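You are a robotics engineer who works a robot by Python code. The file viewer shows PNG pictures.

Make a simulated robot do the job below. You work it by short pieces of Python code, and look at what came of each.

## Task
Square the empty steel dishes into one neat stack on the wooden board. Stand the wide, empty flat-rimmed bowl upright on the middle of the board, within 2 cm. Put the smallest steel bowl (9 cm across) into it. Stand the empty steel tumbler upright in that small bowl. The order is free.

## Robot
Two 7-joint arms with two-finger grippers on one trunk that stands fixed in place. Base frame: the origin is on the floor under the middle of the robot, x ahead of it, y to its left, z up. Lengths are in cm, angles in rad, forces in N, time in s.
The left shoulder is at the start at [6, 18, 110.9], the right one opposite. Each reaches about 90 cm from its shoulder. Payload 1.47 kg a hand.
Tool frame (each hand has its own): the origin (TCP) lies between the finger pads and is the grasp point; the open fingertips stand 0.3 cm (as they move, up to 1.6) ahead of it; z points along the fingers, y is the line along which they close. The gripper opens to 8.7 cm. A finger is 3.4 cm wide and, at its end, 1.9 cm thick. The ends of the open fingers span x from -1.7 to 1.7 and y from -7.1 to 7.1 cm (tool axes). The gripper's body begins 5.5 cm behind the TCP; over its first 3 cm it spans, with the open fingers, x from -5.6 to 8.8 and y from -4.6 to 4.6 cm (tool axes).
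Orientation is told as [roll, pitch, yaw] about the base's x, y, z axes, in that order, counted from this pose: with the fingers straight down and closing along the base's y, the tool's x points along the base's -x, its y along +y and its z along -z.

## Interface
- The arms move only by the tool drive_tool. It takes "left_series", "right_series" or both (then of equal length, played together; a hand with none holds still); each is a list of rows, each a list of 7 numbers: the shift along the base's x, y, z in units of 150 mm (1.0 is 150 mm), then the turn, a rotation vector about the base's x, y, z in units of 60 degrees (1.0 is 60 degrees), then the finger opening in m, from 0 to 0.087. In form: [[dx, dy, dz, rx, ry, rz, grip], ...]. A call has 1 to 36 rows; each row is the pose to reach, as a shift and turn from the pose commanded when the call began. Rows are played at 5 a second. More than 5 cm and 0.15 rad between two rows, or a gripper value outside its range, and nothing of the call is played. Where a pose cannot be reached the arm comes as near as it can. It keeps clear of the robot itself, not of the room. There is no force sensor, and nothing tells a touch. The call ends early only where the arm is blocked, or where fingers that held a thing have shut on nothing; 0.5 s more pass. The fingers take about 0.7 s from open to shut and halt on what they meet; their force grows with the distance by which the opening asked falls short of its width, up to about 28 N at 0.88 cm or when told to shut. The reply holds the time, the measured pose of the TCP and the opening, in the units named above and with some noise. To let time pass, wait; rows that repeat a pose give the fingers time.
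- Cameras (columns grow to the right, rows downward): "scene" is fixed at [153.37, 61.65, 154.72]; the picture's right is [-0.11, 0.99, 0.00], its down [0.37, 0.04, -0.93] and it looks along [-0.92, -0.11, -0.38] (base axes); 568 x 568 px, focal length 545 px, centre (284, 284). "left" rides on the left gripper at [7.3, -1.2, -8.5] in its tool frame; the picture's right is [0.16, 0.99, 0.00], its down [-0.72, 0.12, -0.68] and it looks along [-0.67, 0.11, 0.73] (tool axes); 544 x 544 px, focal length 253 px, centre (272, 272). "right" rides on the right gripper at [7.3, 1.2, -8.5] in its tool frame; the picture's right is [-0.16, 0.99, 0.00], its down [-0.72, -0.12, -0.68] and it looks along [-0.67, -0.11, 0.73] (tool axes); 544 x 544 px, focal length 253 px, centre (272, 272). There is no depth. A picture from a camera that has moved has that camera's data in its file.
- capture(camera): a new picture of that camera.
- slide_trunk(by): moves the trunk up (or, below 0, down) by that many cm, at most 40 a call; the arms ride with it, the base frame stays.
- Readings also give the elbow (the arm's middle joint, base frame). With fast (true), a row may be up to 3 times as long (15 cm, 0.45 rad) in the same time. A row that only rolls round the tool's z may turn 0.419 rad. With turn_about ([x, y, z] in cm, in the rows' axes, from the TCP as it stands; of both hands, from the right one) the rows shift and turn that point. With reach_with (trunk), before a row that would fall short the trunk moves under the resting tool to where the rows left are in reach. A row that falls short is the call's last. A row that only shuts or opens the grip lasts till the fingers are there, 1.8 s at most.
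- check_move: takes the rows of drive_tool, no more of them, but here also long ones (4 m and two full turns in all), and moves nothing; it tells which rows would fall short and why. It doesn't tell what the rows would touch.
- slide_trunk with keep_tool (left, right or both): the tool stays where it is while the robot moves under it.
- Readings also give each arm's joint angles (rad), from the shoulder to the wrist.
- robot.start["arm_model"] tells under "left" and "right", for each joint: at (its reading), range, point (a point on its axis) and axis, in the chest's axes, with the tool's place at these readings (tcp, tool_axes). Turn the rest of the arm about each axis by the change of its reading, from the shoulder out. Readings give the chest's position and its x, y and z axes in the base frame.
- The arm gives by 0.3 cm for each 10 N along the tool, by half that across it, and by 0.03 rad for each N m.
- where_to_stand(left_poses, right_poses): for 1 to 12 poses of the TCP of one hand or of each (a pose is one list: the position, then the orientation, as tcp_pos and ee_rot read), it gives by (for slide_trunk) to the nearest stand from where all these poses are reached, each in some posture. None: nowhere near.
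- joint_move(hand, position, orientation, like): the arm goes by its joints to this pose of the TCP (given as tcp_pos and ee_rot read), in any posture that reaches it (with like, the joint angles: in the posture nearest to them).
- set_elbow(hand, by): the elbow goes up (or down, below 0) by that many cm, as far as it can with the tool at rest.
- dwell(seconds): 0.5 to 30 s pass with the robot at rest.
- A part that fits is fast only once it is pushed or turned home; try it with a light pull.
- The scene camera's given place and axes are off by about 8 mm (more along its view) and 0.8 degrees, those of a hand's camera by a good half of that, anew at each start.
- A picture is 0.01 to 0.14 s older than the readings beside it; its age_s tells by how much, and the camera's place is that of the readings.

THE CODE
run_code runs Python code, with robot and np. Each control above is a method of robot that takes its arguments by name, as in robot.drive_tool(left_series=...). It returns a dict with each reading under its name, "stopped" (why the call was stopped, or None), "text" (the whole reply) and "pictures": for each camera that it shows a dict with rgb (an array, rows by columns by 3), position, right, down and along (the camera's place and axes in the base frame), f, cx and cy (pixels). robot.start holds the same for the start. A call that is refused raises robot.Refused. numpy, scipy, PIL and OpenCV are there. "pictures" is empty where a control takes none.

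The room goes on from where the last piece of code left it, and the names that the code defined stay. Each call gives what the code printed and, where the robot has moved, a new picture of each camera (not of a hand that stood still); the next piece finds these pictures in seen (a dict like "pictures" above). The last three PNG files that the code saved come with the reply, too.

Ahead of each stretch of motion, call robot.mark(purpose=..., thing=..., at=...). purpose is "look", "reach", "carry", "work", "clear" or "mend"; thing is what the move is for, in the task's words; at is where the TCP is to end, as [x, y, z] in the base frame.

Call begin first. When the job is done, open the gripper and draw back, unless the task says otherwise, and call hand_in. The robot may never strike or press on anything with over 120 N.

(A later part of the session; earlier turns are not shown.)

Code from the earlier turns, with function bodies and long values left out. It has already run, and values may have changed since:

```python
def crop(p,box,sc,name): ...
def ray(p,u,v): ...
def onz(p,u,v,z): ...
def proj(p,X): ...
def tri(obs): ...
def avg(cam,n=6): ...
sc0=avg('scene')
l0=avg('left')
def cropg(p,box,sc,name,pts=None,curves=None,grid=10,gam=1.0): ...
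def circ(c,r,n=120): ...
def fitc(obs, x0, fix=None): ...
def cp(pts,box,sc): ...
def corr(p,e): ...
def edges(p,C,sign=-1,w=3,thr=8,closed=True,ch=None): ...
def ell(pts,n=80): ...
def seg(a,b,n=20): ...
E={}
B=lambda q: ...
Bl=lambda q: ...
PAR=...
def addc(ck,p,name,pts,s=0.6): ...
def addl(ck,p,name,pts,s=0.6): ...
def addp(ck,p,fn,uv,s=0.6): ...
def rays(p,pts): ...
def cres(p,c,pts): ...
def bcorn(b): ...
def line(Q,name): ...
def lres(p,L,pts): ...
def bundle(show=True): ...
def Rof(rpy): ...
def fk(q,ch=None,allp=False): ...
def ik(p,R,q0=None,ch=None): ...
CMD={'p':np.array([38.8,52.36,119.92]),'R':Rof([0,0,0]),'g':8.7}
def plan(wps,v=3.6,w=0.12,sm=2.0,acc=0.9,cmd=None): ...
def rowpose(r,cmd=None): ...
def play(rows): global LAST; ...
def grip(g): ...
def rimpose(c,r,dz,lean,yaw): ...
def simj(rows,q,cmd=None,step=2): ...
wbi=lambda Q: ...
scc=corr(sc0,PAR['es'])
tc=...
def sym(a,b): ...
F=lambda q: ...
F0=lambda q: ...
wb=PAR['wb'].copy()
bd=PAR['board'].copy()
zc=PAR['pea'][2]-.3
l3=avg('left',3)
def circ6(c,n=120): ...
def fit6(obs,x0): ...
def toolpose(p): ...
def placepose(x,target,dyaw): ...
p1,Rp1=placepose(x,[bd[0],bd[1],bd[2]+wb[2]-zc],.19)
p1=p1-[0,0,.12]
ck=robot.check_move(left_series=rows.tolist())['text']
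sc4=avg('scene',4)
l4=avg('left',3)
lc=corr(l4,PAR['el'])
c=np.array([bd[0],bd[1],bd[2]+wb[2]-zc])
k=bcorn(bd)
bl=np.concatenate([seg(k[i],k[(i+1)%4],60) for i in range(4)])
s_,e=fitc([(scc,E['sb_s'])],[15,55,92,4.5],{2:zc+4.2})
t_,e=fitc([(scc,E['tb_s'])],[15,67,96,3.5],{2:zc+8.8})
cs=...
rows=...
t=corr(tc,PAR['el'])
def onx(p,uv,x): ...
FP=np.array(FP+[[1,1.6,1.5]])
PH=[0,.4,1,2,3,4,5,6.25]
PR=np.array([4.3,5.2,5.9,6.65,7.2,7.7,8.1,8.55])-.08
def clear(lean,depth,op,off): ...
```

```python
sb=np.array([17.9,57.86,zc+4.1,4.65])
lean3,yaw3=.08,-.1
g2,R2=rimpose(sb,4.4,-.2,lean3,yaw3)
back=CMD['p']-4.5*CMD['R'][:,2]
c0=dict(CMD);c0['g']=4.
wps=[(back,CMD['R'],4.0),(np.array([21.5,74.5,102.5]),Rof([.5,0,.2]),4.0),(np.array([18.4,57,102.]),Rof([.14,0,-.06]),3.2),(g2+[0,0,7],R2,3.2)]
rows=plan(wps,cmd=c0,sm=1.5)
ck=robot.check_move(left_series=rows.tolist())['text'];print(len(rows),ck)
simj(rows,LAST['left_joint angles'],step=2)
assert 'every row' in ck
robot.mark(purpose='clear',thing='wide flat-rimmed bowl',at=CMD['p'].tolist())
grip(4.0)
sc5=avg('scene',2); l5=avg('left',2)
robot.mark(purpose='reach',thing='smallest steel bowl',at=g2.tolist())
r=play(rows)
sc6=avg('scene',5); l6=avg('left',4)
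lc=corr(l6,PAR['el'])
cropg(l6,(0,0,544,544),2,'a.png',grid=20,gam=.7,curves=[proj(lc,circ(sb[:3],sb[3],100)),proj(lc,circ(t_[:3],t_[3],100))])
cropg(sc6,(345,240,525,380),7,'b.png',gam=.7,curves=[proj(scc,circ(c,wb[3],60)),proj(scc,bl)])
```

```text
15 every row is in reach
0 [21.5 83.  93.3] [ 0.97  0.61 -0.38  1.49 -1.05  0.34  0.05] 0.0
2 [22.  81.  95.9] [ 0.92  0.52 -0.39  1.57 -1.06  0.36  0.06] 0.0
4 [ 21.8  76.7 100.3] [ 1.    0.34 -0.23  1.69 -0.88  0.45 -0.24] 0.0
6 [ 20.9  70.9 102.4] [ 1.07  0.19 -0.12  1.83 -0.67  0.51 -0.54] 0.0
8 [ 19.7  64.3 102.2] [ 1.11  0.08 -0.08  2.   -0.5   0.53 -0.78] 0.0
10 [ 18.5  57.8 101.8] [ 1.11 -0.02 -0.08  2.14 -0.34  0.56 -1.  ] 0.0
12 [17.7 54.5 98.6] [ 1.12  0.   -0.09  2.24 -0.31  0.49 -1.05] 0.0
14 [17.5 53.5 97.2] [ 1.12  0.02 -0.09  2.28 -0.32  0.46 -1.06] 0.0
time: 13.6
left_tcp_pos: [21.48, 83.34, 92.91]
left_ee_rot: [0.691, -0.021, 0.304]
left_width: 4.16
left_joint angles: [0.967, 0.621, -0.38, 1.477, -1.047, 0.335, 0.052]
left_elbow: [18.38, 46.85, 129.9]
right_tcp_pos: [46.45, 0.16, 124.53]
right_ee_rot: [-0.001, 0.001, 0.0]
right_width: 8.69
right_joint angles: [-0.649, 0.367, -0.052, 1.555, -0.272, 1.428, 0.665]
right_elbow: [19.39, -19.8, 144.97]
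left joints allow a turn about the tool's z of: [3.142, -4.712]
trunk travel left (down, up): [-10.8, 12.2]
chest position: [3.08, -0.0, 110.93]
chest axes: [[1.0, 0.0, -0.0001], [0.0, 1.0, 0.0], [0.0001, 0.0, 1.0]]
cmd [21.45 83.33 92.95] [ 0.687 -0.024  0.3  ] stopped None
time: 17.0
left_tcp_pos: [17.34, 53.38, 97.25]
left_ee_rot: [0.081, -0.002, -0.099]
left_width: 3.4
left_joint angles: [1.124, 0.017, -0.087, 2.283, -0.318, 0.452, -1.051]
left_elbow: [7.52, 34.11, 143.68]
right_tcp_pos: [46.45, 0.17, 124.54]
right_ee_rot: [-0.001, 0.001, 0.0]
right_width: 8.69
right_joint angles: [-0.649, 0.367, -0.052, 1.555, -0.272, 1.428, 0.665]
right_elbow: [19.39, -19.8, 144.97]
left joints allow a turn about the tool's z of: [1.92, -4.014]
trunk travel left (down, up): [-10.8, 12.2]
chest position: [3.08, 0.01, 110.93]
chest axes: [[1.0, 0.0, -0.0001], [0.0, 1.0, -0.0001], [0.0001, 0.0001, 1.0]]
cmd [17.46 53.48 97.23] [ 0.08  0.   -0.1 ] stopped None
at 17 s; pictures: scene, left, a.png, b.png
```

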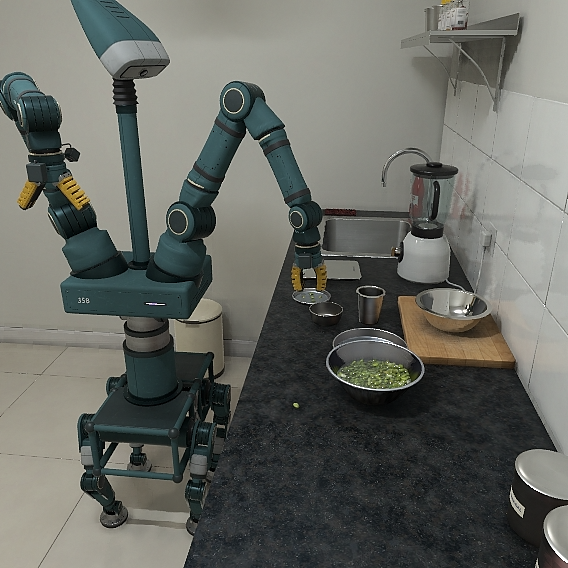

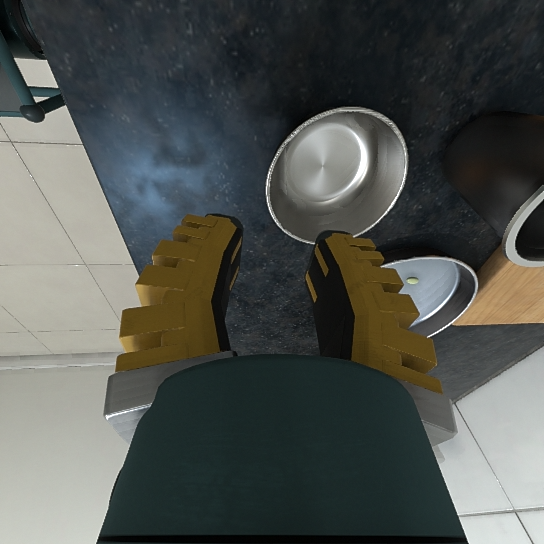

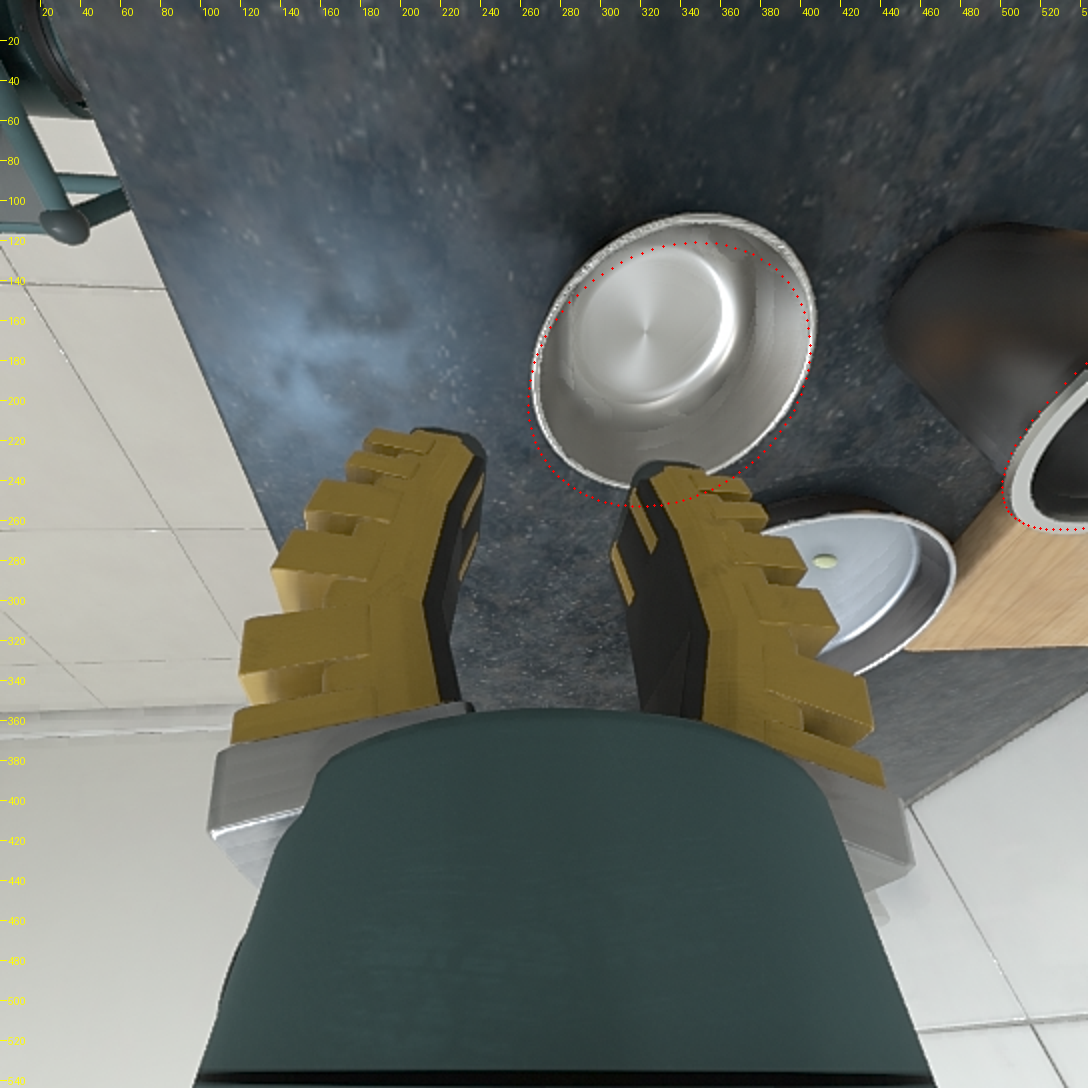

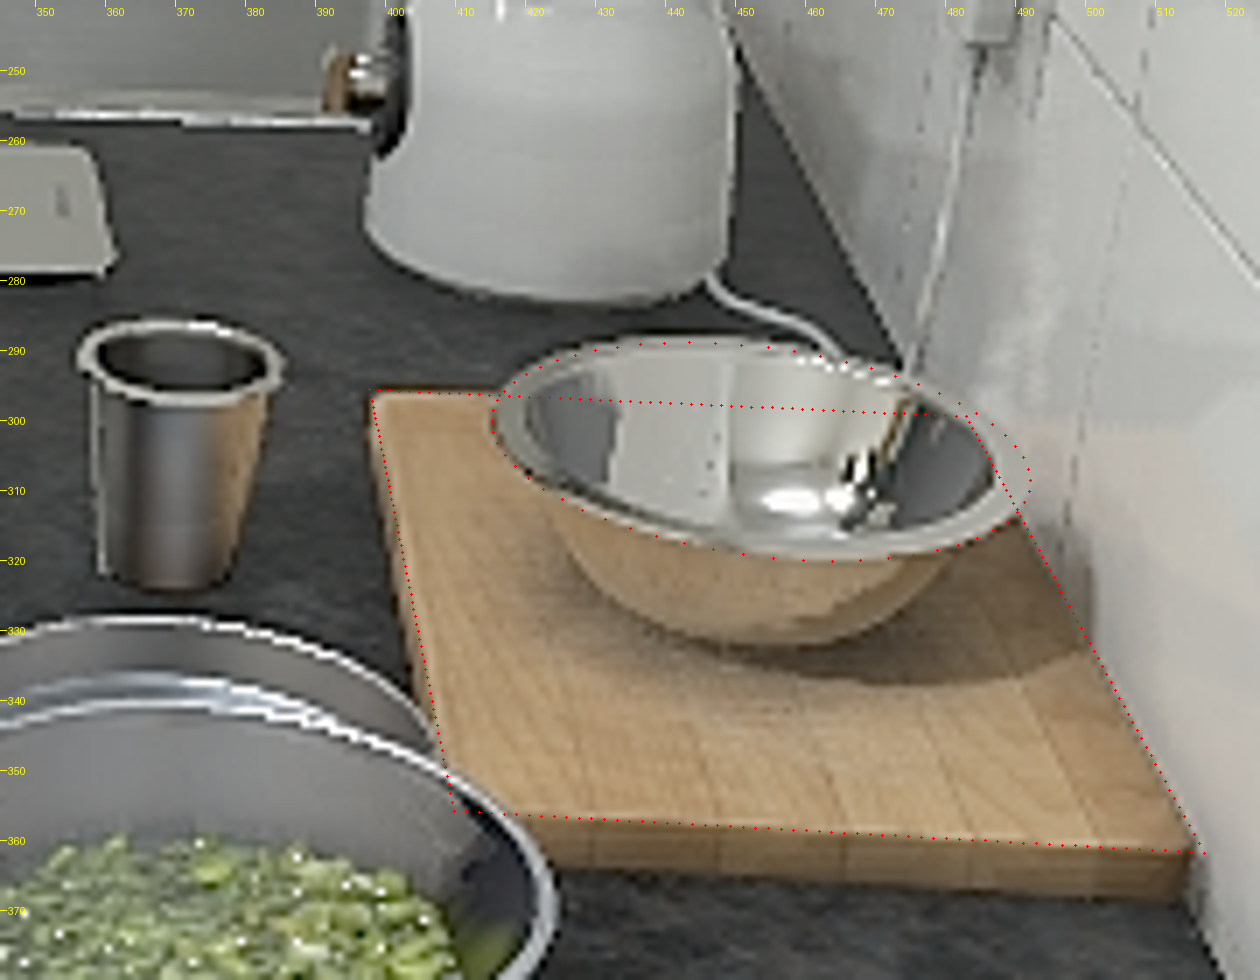

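```python
sb_l=np.array([(531,370),(560,295),(630,232),(705,213),(780,240),(817,320),(790,405),(730,462),(610,484),(555,445)])/2
k=edges(l6,ell(sb_l,60),-1,2,10);k=k[~((k[:,1]>228)&(k[:,0]>312)&(k[:,0]<360))]
PAR['sb']=np.array([17.1,57.8,90.2,4.7]);PAR['tb']=np.array(t_);PAR['tbi']=np.array([3.3])
addc('el',l6,'sb',k,.8)
# scene edges of thin bright rims sit about 0.4 px outside
def shrink(P,d):
    C=ell(P,360);T=np.roll(C,-1,0)-np.roll(C,1,0);N=np.c_[T[:,1],-T[:,0]];N/=np.linalg.norm(N,axis=1)[:,None]
    if ((C-C.mean(0))*N).sum()<0:N=-N
    return np.array([q-d*N[np.argmin(((C-q)**2).sum(1))] for q in P])
addc('es',sc0,'sb',shrink(E['sb_s'],.4));addc('es',sc0,'tb',shrink(E['tb_s'],.3))
kt=edges(l6,proj(lc,circ(t_[:3],t_[3]-.08,80)),-1,3.5,8);addc('el',l6,'tb',kt,1)
tbi=lambda Q:np.r_[Q['tb'][:3],Q['tbi'][0]]
ki=edges(l6,proj(lc,circ(t_[:3],3.3,80)),1,3.5,8);addc('el',l6,tbi,ki,1)
addp('el',l6,lambda Q:np.r_[Q['sb'][:2],Q['pea'][2]-.2],(322.8,165.5),1.2)
kb=edges(l6,seg((458,325),(540,323),10),0,2.5,closed=False,ch=[1,0,-1]);addl('el',l6,'bnear',kb,1)
kc=edges(l6,seg((72,118),(130,256),10),0,3,closed=False);addl('el',l6,'cedge',kc,2)
PAR['pea2']=np.array([31,72,87.])
addp('el',l6,lambda Q:Q['pea2'],(412.8,280.7),1);addp('el',l0,lambda Q:Q['pea2'],(435.4,52.6),1);addp('el',l3,lambda Q:Q['pea2'],(363.4,75.7),1)
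PAR['wb2']=np.array([19.4,91.1])
wb2=lambda Q:np.r_[Q['wb2'],Q['wb'][2]+Q['board'][2]-(Q['pea'][2]-.35),Q['wb'][3]]
kw=edges(sc6,proj(scc,circ(c,wb[3],60)),-1,2,6);kw=kw[(kw[:,0]<468)|(kw[:,1]>313)];addc('es',sc6,wb2,kw)
bundle()
lc=corr(l6,PAR['el']);scc=corr(sc0,PAR['es'])
cropg(l6,(250,90,544,340),4,'a.png',grid=20,gam=.7,curves=[k,kt,ki,kb])
l5c=corr(l5,PAR['el']);w2=wb2(PAR)
cropg(l5,(200,0,544,380),3,'b.png',grid=20,gam=.8,curves=[proj(l5c,circ(w2[:3],w2[3],200)),proj(l5c,circ(w2[:3],8.49,200))])
```

```text
es [ 0.068  0.044 -0.109 -0.013  0.001 -0.001] +- [0.298 0.313 0.295 0.002 0.002 0.002]
el [-0.262  0.046 -0.048 -0.009 -0.001 -0.003] +- [0.1   0.212 0.181 0.002 0.003 0.002]
wb [38.259 51.431 92.561  9.692] +- [0.246 0.077 0.084 0.027]
bb [50.621 69.622 93.562 10.421] +- [0.25  0.082 0.098 0.036]
pan [33.856 69.459 88.652  9.216] +- [0.261 0.066 0.088 0.032]
pea [57.981 53.401 86.594] +- [0.256 0.115 0.117]
board [19.323 91.176 88.197 35.626 24.783  0.004] +- [0.343 0.12  0.107 0.359 0.149 0.007]
ce [40.899 -0.001] +- [0.132 0.003]
tip [6.17] +- [0.146]
wbi [ 8.503 -0.004] +- [0.027 0.036]
sb [17.262 57.89  90.154  4.639] +- [0.251 0.078 0.104 0.028]
tb [15.661 69.864 95.212  3.977] +- [0.263 0.106 0.099 0.061]
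tbi [3.305] +- [0.068]
pea2 [29.877 71.136 86.594] +- [0.265 0.142 0.153]
wb2 [19.043 91.332] +- [0.401 0.16 ]
[('wb', 'es', 0.34), ('wb', 'el', 0.19), ('bb', 'es', 0.33), ('bb', 'el', 0.27), ('pan', 'es', 0.56), ('pan', 'el', 0.47), ('p', 'es', 0.1), ('p', 'el', 0.07), ('bfar', 'es', 0.16), ('bright', 'es', 0.09), ('bnear', 'es', 0.17), ('bleft', 'es', 0.22), ('cedge', 'es', 0.07), ('bnear', 'el', 0.45), ('bleft', 'el', 0.16), ('cedge', 'el', 0.25), ('p', 'es', 0.96), ('p', 'es', 0.37), ('p', 'es', 0.39), ('p', 'es', 0.66), ('wb', 'el', 1.42), ('p', 'el', 0.17), ('c', 'el', 1.3), ('c', 'el', 0.56), ('bnear', 'el', 0.28), ('bright', 'el', 0.31), ('pan', 'el', 0.42), ('sb', 'el', 0.32), ('sb', 'es', 0.31), ('tb', 'es', 0.28), ('tb', 'el', 1.64), ('c', 'el', 0.91), ('p', 'el', 0.72), ('bnear', 'el', 0.44), ('cedge', 'el', 0.23), ('p', 'el', 0.16), ('p', 'el', 0.33), ('p', 'el', 0.32), ('c', 'es', 0.51)]
at 17 s; pictures: a.png, b.png
```

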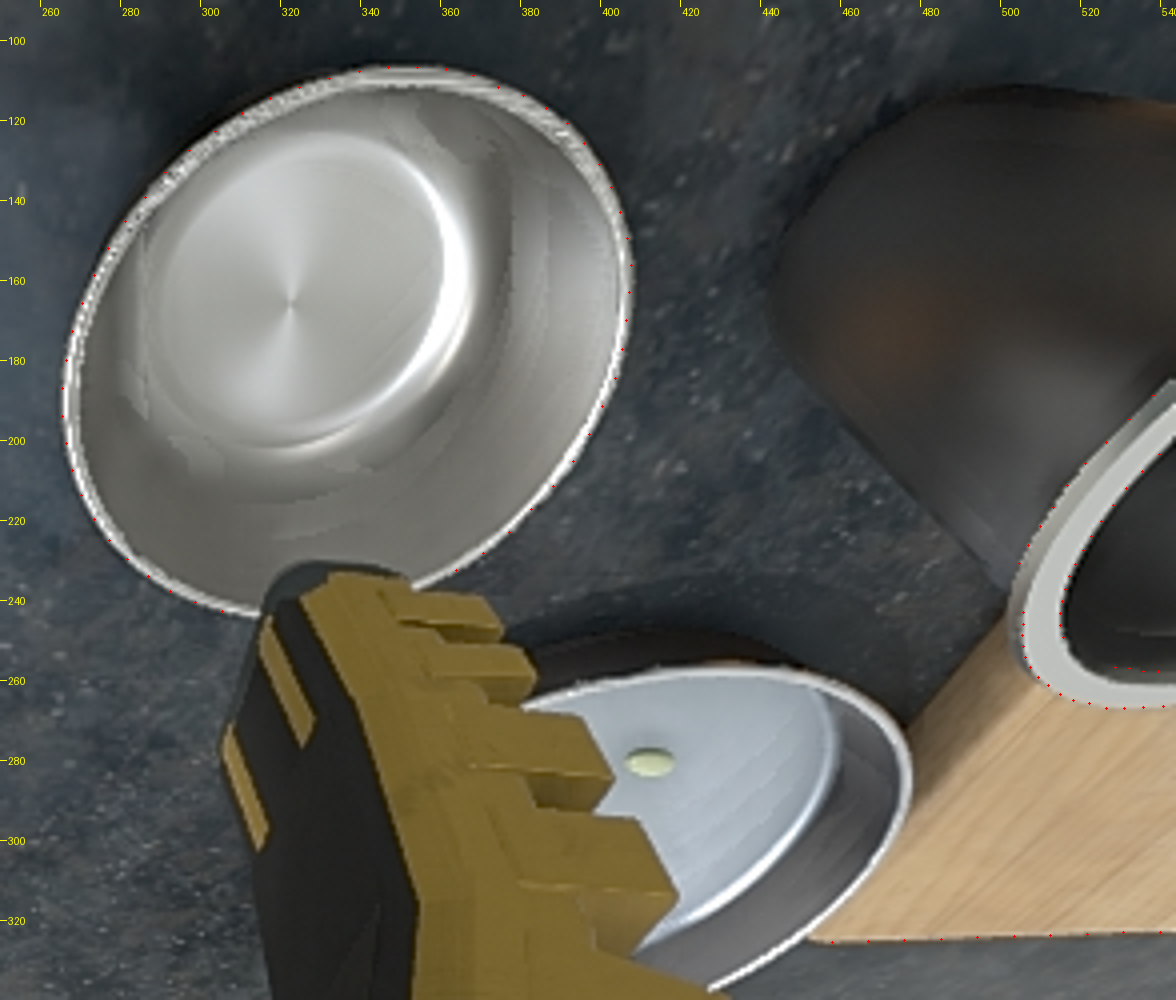

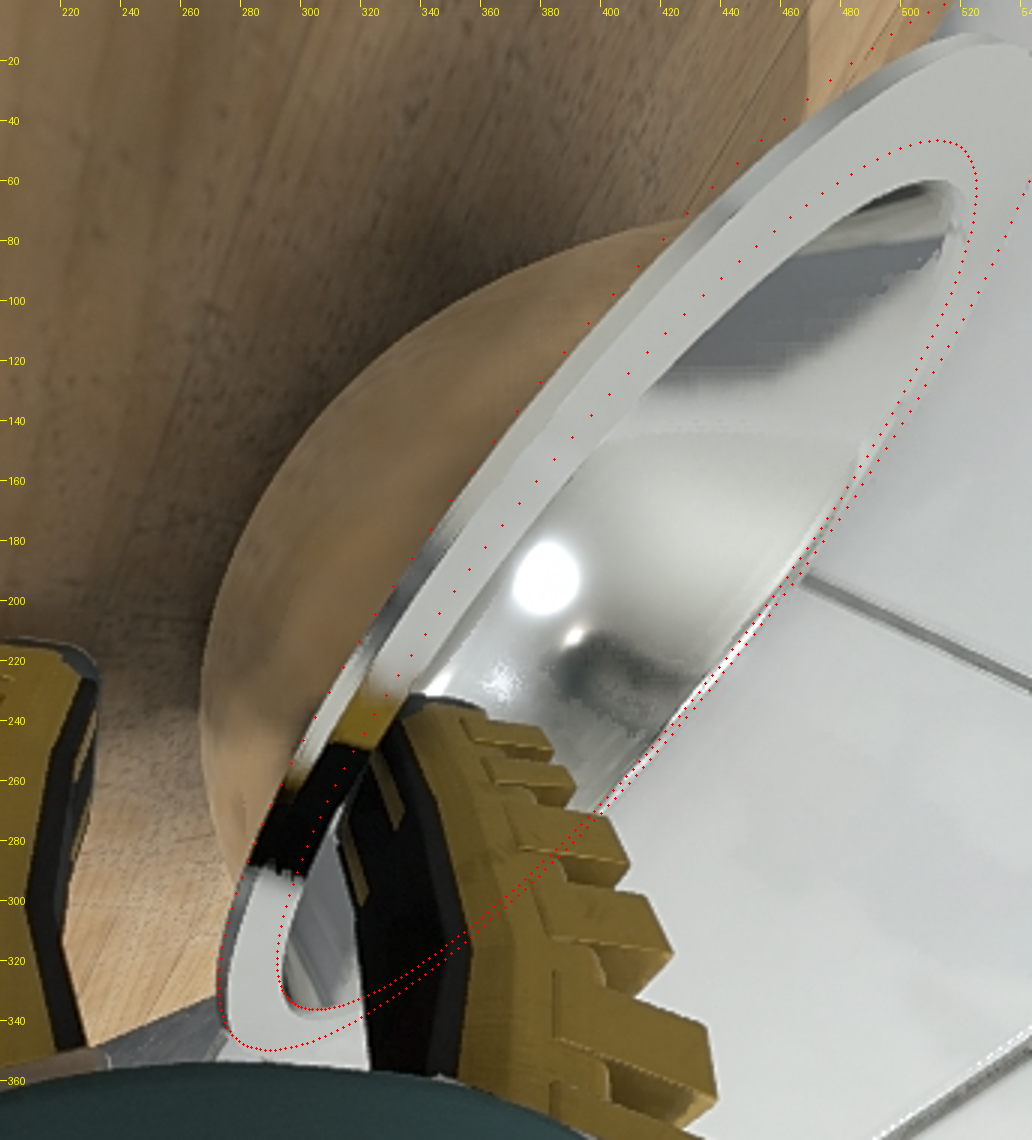

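```python
G=lambda pts:cp(pts,(200,0),3)
addc('el',l5,wb2,G([(1000,43),(900,83),(740,212),(600,358),(480,497),(380,640),(228,990),(245,1040),(280,1051)]),1.5)
wb2i=lambda Q:np.r_[wb2(Q)[:3],Q['wbi'][0]]
addc('el',l5,wb2i,G([(930,180),(830,224),(720,318),(650,392),(430,672),(282,965),(300,1005),(330,1013)]),1.5)
bundle(False);print({k:np.round(PAR[k],2) for k in ('wb2','board','sb','tb','pea')},wb2(PAR))
sb=PAR['sb'].copy();bd=PAR['board'].copy();zc=PAR['pea'][2]-.33;scc=corr(sc0,PAR['es'])
g2,R2=rimpose(sb,4.45,-.15,lean3,yaw3)
robot.mark(purpose='reach',thing='smallest steel bowl',at=g2.tolist())
rows=plan([(g2,R2,2.4)],v=2.2,acc=.6)
last=rows[-1].copy();last[6]=0
r=play(np.r_[rows,[last]])
sc7=avg('scene',3); l7=avg('left',3)
lc=corr(l7,PAR['el'])
cropg(l7,(0,0,544,544),2,'a.png',grid=20,gam=.7,curves=[proj(lc,circ(sb[:3],sb[3],100))])
cropg(sc7,(270,260,390,340),10,'b.png',gam=.7,curves=[proj(scc,circ(sb[:3],sb[3],40))])
```

```text
{'wb2': array([19.09, 91.58]), 'board': array([19.18, 91.26, 88.2 , 35.65, 24.84,  0.  ]), 'sb': array([17.03, 57.9 , 90.14,  4.66]), 'tb': array([15.45, 69.93, 95.21,  3.99]), 'pea': array([57.85, 53.35, 86.52])} [19.08618681 91.58271011 94.58113422  9.71116673]
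time: 19.5
left_tcp_pos: [16.61, 53.41, 89.98]
left_ee_rot: [0.079, -0.001, -0.097]
left_width: 0.0
left_joint angles: [1.129, 0.209, -0.141, 2.299, -0.384, 0.243, -1.004]
left_elbow: [10.31, 39.61, 139.91]
right_tcp_pos: [46.44, 0.14, 124.54]
right_ee_rot: [-0.001, 0.001, 0.0]
right_width: 8.69
right_joint angles: [-0.649, 0.367, -0.052, 1.555, -0.272, 1.428, 0.665]
right_elbow: [19.39, -19.8, 144.97]
left joints allow a turn about the tool's z of: [2.618, -5.585]
trunk travel left (down, up): [-10.8, 12.2]
chest position: [3.07, -0.01, 110.93]
chest axes: [[1.0, 0.0, 0.0], [0.0, 1.0, 0.0001], [0.0, -0.0001, 1.0]]
cmd [16.59 53.47 89.99] [ 0.08  0.   -0.1 ] stopped None
at 20 s; pictures: scene, left, a.png, b.png
```

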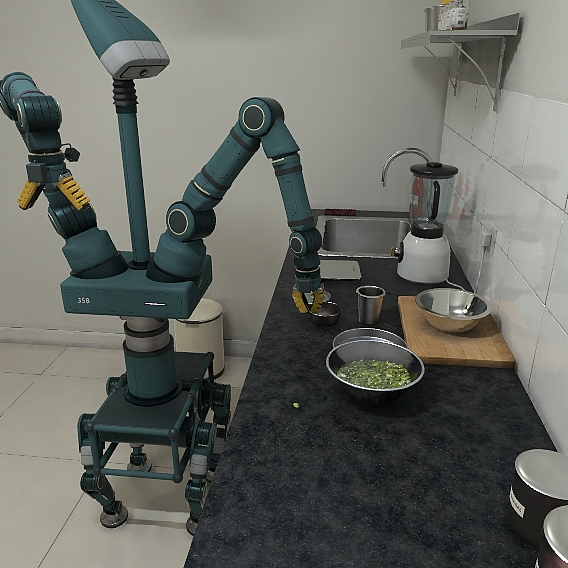

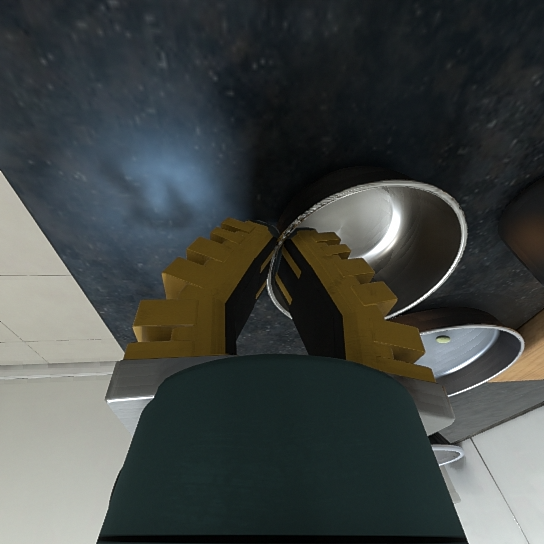

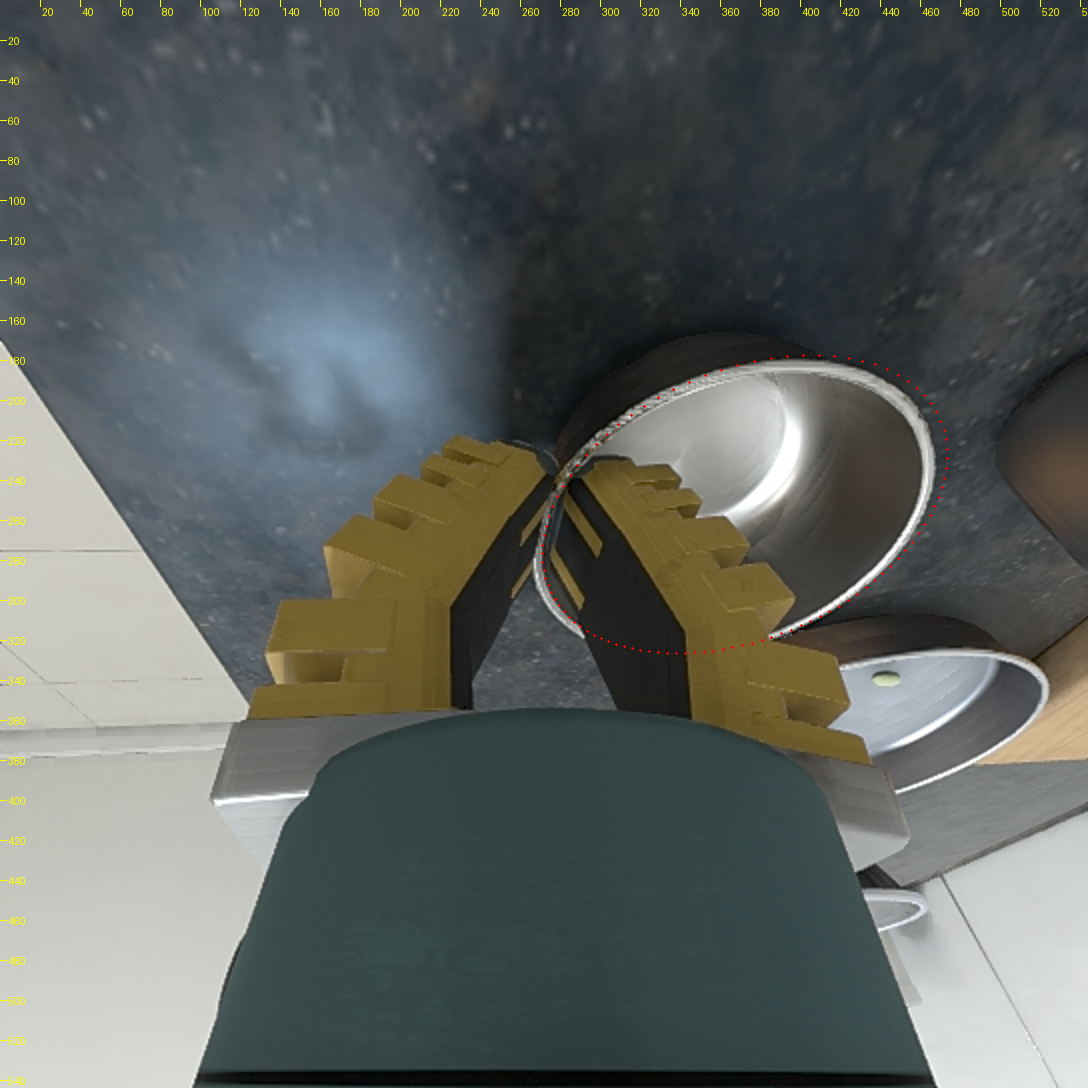

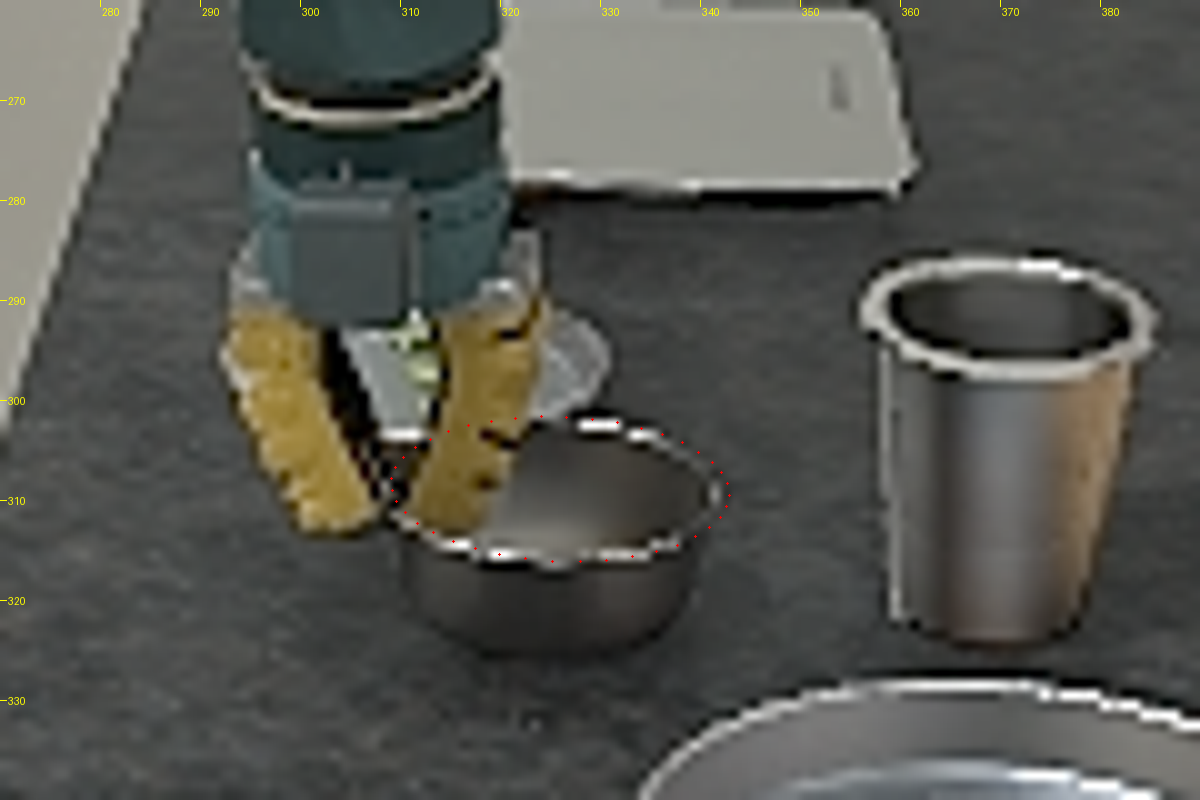

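```python
w2=wb2(PAR)
p2,Rp2=rimpose([w2[0],w2[1],sb[2]+bd[2]-zc+.15],3.9,-.15,lean3,-.16)
robot.mark(purpose='carry',thing='smallest steel bowl',at=p2.tolist())
r=play(plan([(g2+[0,0,6],R2,0),(g2+[.2,1.5,12],R2,0)],v=2.5,acc=.6))
sc8=avg('scene',3); l8=avg('left',3)
lc=corr(l8,PAR['el'])
c=sb[:3]+[.2,1.5,12]
cropg(l8,(0,0,544,544),2,'a.png',grid=20,gam=.7,curves=[proj(lc,circ(c,sb[3],100)),proj(lc,circ(PAR['tb'][:3],PAR['tb'][3],100))])
cropg(sc8,(270,220,400,340),9,'b.png',gam=.7,curves=[proj(scc,circ(c,sb[3],40))])
```

```text
time: 21.6
left_tcp_pos: [16.78, 54.9, 101.96]
left_ee_rot: [0.079, -0.001, -0.097]
left_width: 0.0
left_joint angles: [1.124, -0.068, -0.099, 2.204, -0.246, 0.613, -1.148]
left_elbow: [6.12, 31.89, 144.61]
right_tcp_pos: [46.44, 0.14, 124.54]
right_ee_rot: [-0.001, 0.001, 0.0]
right_width: 8.69
right_joint angles: [-0.649, 0.367, -0.052, 1.555, -0.272, 1.428, 0.665]
right_elbow: [19.39, -19.8, 144.97]
left joints allow a turn about the tool's z of: [1.92, -4.189]
trunk travel left (down, up): [-10.9, 12.1]
chest position: [3.07, -0.01, 110.93]
chest axes: [[1.0, 0.0, 0.0], [0.0, 1.0, 0.0001], [0.0, -0.0001, 1.0]]
stopped in row 9 (left hand): the held thing left the tool; the commanded pose is now the measured one
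cmd [ 16.79  54.97 101.99] [ 0.08  0.   -0.1 ] stopped stopped in row 9 (left hand): the held thing left the tool; the commanded pose is now the measured one
at 22 s; pictures: scene, left, a.png, b.png
```

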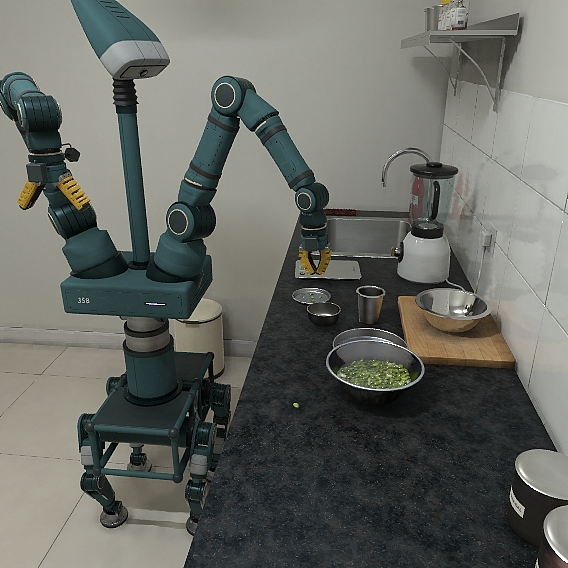

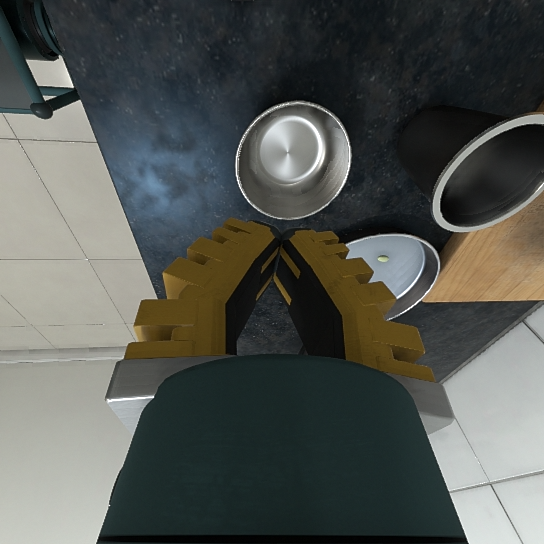

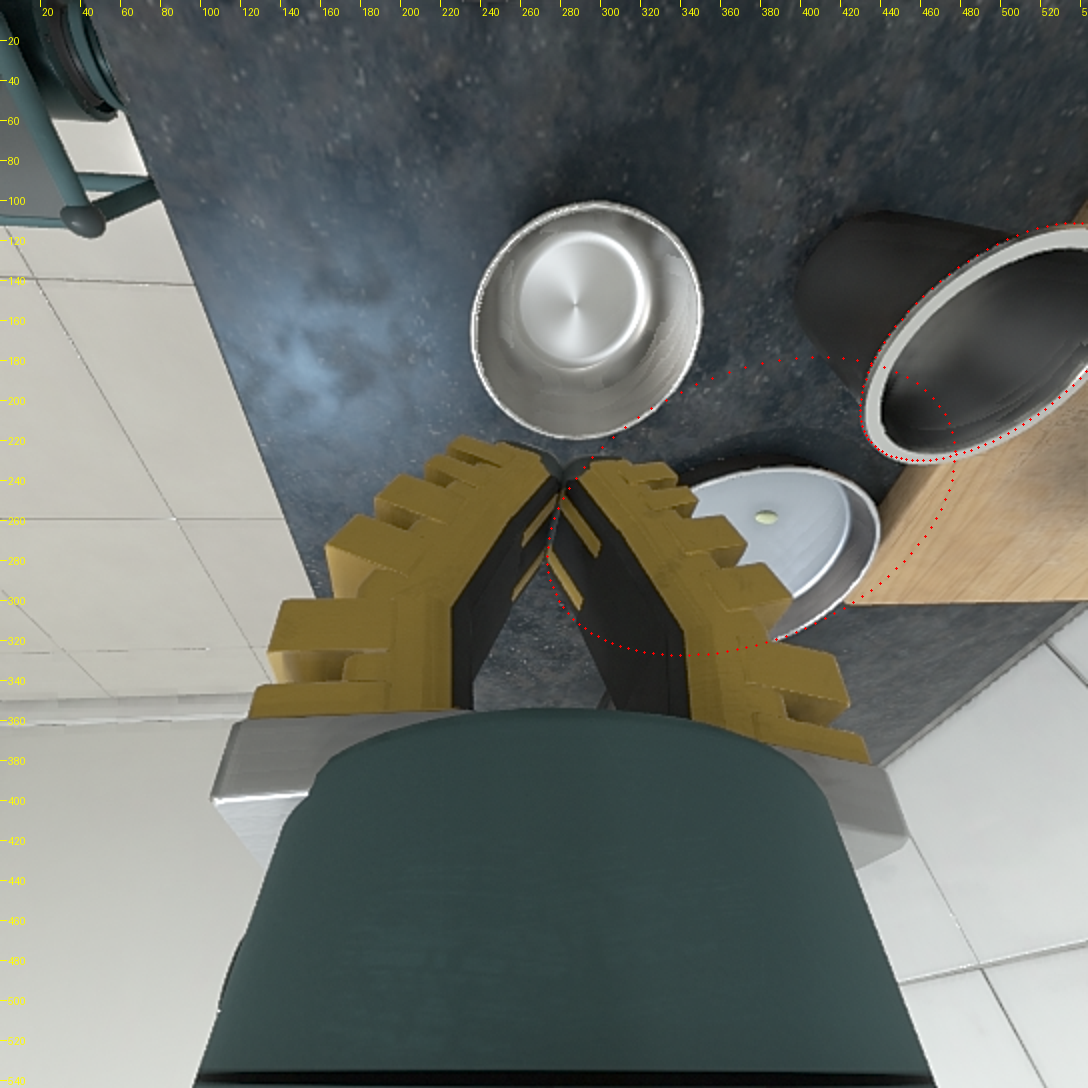

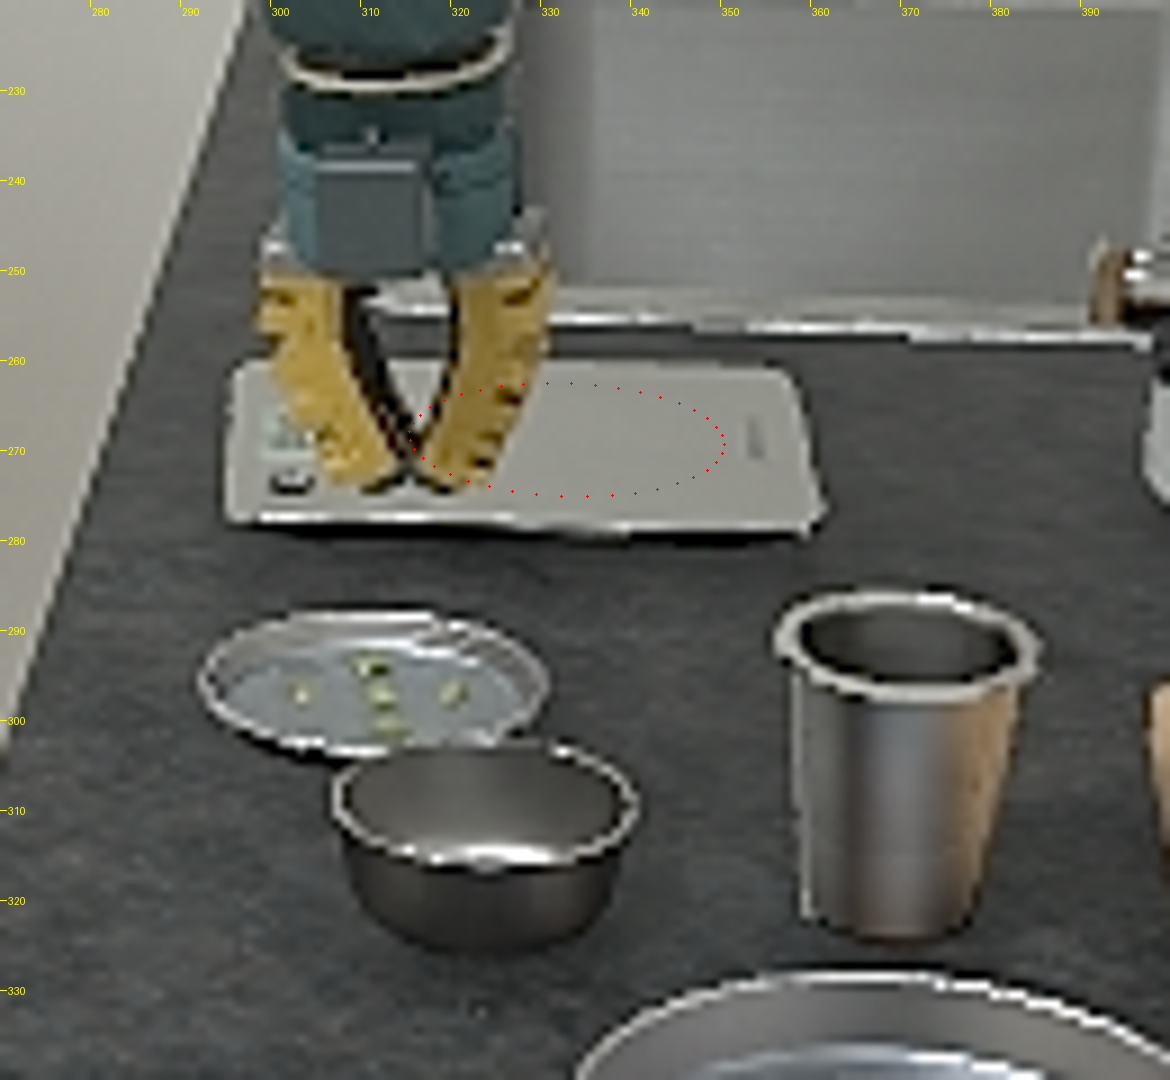

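```python
CMD.update(p=np.array(LAST['left_tcp_pos'],float),R=Rof(LAST['left_ee_rot']),g=0)
sb_l=np.array([(471,330),(495,255),(545,212),(600,201),(665,228),(703,310),(685,380),(635,428),(575,440),(505,408)])/2
k=edges(l8,ell(sb_l,60),-1,2,10)
PAR['sb2']=np.array([17,57.4]);sb2=lambda Q:np.r_[Q['sb2'],Q['sb'][2:]]
addc('el',l8,sb2,k,.8)
ks=edges(sc8,ell(E['sb_s'],40)+[-2.2,0],-1,2);addc('es',sc8,sb2,shrink(ks,.4))
addp('el',l8,lambda Q:np.r_[Q['sb2'],Q['pea'][2]-.2],(288,152.8),1.2)
tb=PAR['tb']
kt=edges(l8,proj(lc,circ(tb[:3],tb[3]-.05,80))+[0,1],-1,3,8);addc('el',l8,'tb',kt,1)
ki=edges(l8,proj(lc,circ(tb[:3],3.3,80))+[0,1],1,3,8);addc('el',l8,tbi,ki,1)
addp('el',l8,lambda Q:Q['pea2'],(383.2,258.6),1);addp('el',l7,lambda Q:Q['pea2'],(443.2,339.6),1)
bundle(False);print({k:np.round(PAR[k],3) for k in ('el','wb2','board','sb','sb2','tb','tbi','pea')},wb2(PAR))
cropg(l8,(200,200,360,320),8,'a.png',grid=10,gam=.45)
cropg(l7,(200,200,360,320),8,'b.png',grid=10,gam=.45)
sb=sb2(PAR)
for yaw in (-.3,-.1,.3,.6):
    g2,R2=rimpose(sb,4.3,-1.35,.36,yaw)
    rows=plan([(g2-4*R2[:,2],R2,2.8),(g2,R2,2.6)],v=2.6,acc=.6,sm=1.2)
    print(yaw,robot.check_move(left_series=rows.tolist())['text']);simj(rows,LAST['left_joint angles'],step=2)
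```

```text
{'el': array([-0.277, -0.11 , -0.271, -0.01 , -0.002, -0.001]), 'wb2': array([19.126, 91.582]), 'board': array([19.257, 91.279, 88.194, 35.609, 24.857,  0.   ]), 'sb': array([17.068, 57.871, 90.156,  4.67 ]), 'sb2': array([17.25 , 57.256]), 'tb': array([15.586, 70.096, 95.206,  3.982]), 'tbi': array([3.425]), 'pea': array([57.879, 53.326, 86.515])} [19.12624649 91.58167935 94.56871396  9.71786717]
-0.3 every row is in reach
0 [ 16.7  54.8 101.7] [ 1.13 -0.07 -0.1   2.22 -0.25  0.59 -1.15] 0.0
2 [16.5 54.1 99.5] [ 1.14 -0.06 -0.1   2.3  -0.33  0.43 -1.12] 0.0
4 [15.9 52.7 95.4] [ 1.15  0.   -0.11  2.44 -0.92  0.14 -0.63] 0.0
6 [15.7 52.3 91.2] [ 1.7   0.14  0.43  2.51 -2.54  0.23  0.89] 0.0
8 [15.9 53.  89.1] [ 1.7   0.23  0.44  2.48 -2.57  0.3   0.9 ] 0.0
9 [16.  53.1 88.8] [ 1.7   0.24  0.44  2.48 -2.57  0.3   0.9 ] 0.0
-0.1 every row is in reach
0 [ 16.8  54.8 101.7] [ 1.13 -0.07 -0.1   2.22 -0.26  0.59 -1.14] 0.0
2 [16.8 54.  99.5] [ 1.14 -0.05 -0.08  2.3  -0.37  0.44 -1.02] 0.0
4 [16.7 52.6 95.4] [ 1.13  0.01 -0.07  2.44 -1.11  0.2  -0.26] 0.0
6 [16.7 52.1 91.2] [ 1.32  0.14  0.12  2.5  -2.26  0.28  0.89] 0.0
8 [16.8 52.9 89.1] [ 1.37  0.22  0.16  2.47 -2.38  0.33  0.99] 0.0
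9 [16.8 53.  88.8] [ 1.38  0.23  0.17  2.47 -2.39  0.33  1.  ] 0.0
0.3 every row is in reach
0 [ 16.8  54.8 101.7] [ 1.13 -0.07 -0.09  2.21 -0.26  0.59 -1.12] 0.0
2 [17.3 54.1 99.5] [ 1.13 -0.04 -0.06  2.28 -0.44  0.47 -0.83] 0.0
4 [18.3 52.8 95.5] [ 1.07  0.04 -0.04  2.39 -1.1   0.35  0.07] 0.0
6 [18.8 52.3 91.3] [ 1.03  0.18 -0.04  2.43 -1.69  0.4   0.83] 0.0
8 [18.6 53.  89.1] [ 1.06  0.25 -0.03  2.4  -1.84  0.4   0.97] 0.0
9 [18.5 53.1 88.8] [ 1.07  0.27 -0.03  2.4  -1.86  0.4   0.98] 0.0
0.6 every row is in reach
0 [ 16.9  54.8 101.8] [ 1.13 -0.07 -0.09  2.21 -0.26  0.6  -1.12] 0.0
2 [ 17.4  54.5 100.3] [ 1.13 -0.04 -0.06  2.25 -0.39  0.53 -0.87] 0.0
4 [18.5 53.8 97.6] [ 1.09  0.02 -0.02  2.31 -0.73  0.45 -0.27] 0.0
6 [19.7 53.1 94.6] [ 0.99  0.11 -0.04  2.34 -1.13  0.47  0.42] 0.0
8 [20.2 52.9 91.4] [ 0.94  0.22 -0.07  2.33 -1.35  0.5   0.83] 0.0
10 [19.7 53.6 89.1] [ 0.95  0.29 -0.1   2.32 -1.46  0.47  0.94] 0.0
11 [19.7 53.7 88.8] [ 0.95  0.3  -0.1   2.31 -1.48  0.47  0.95] 0.0
at 22 s; pictures: scene, a.png, b.png
```

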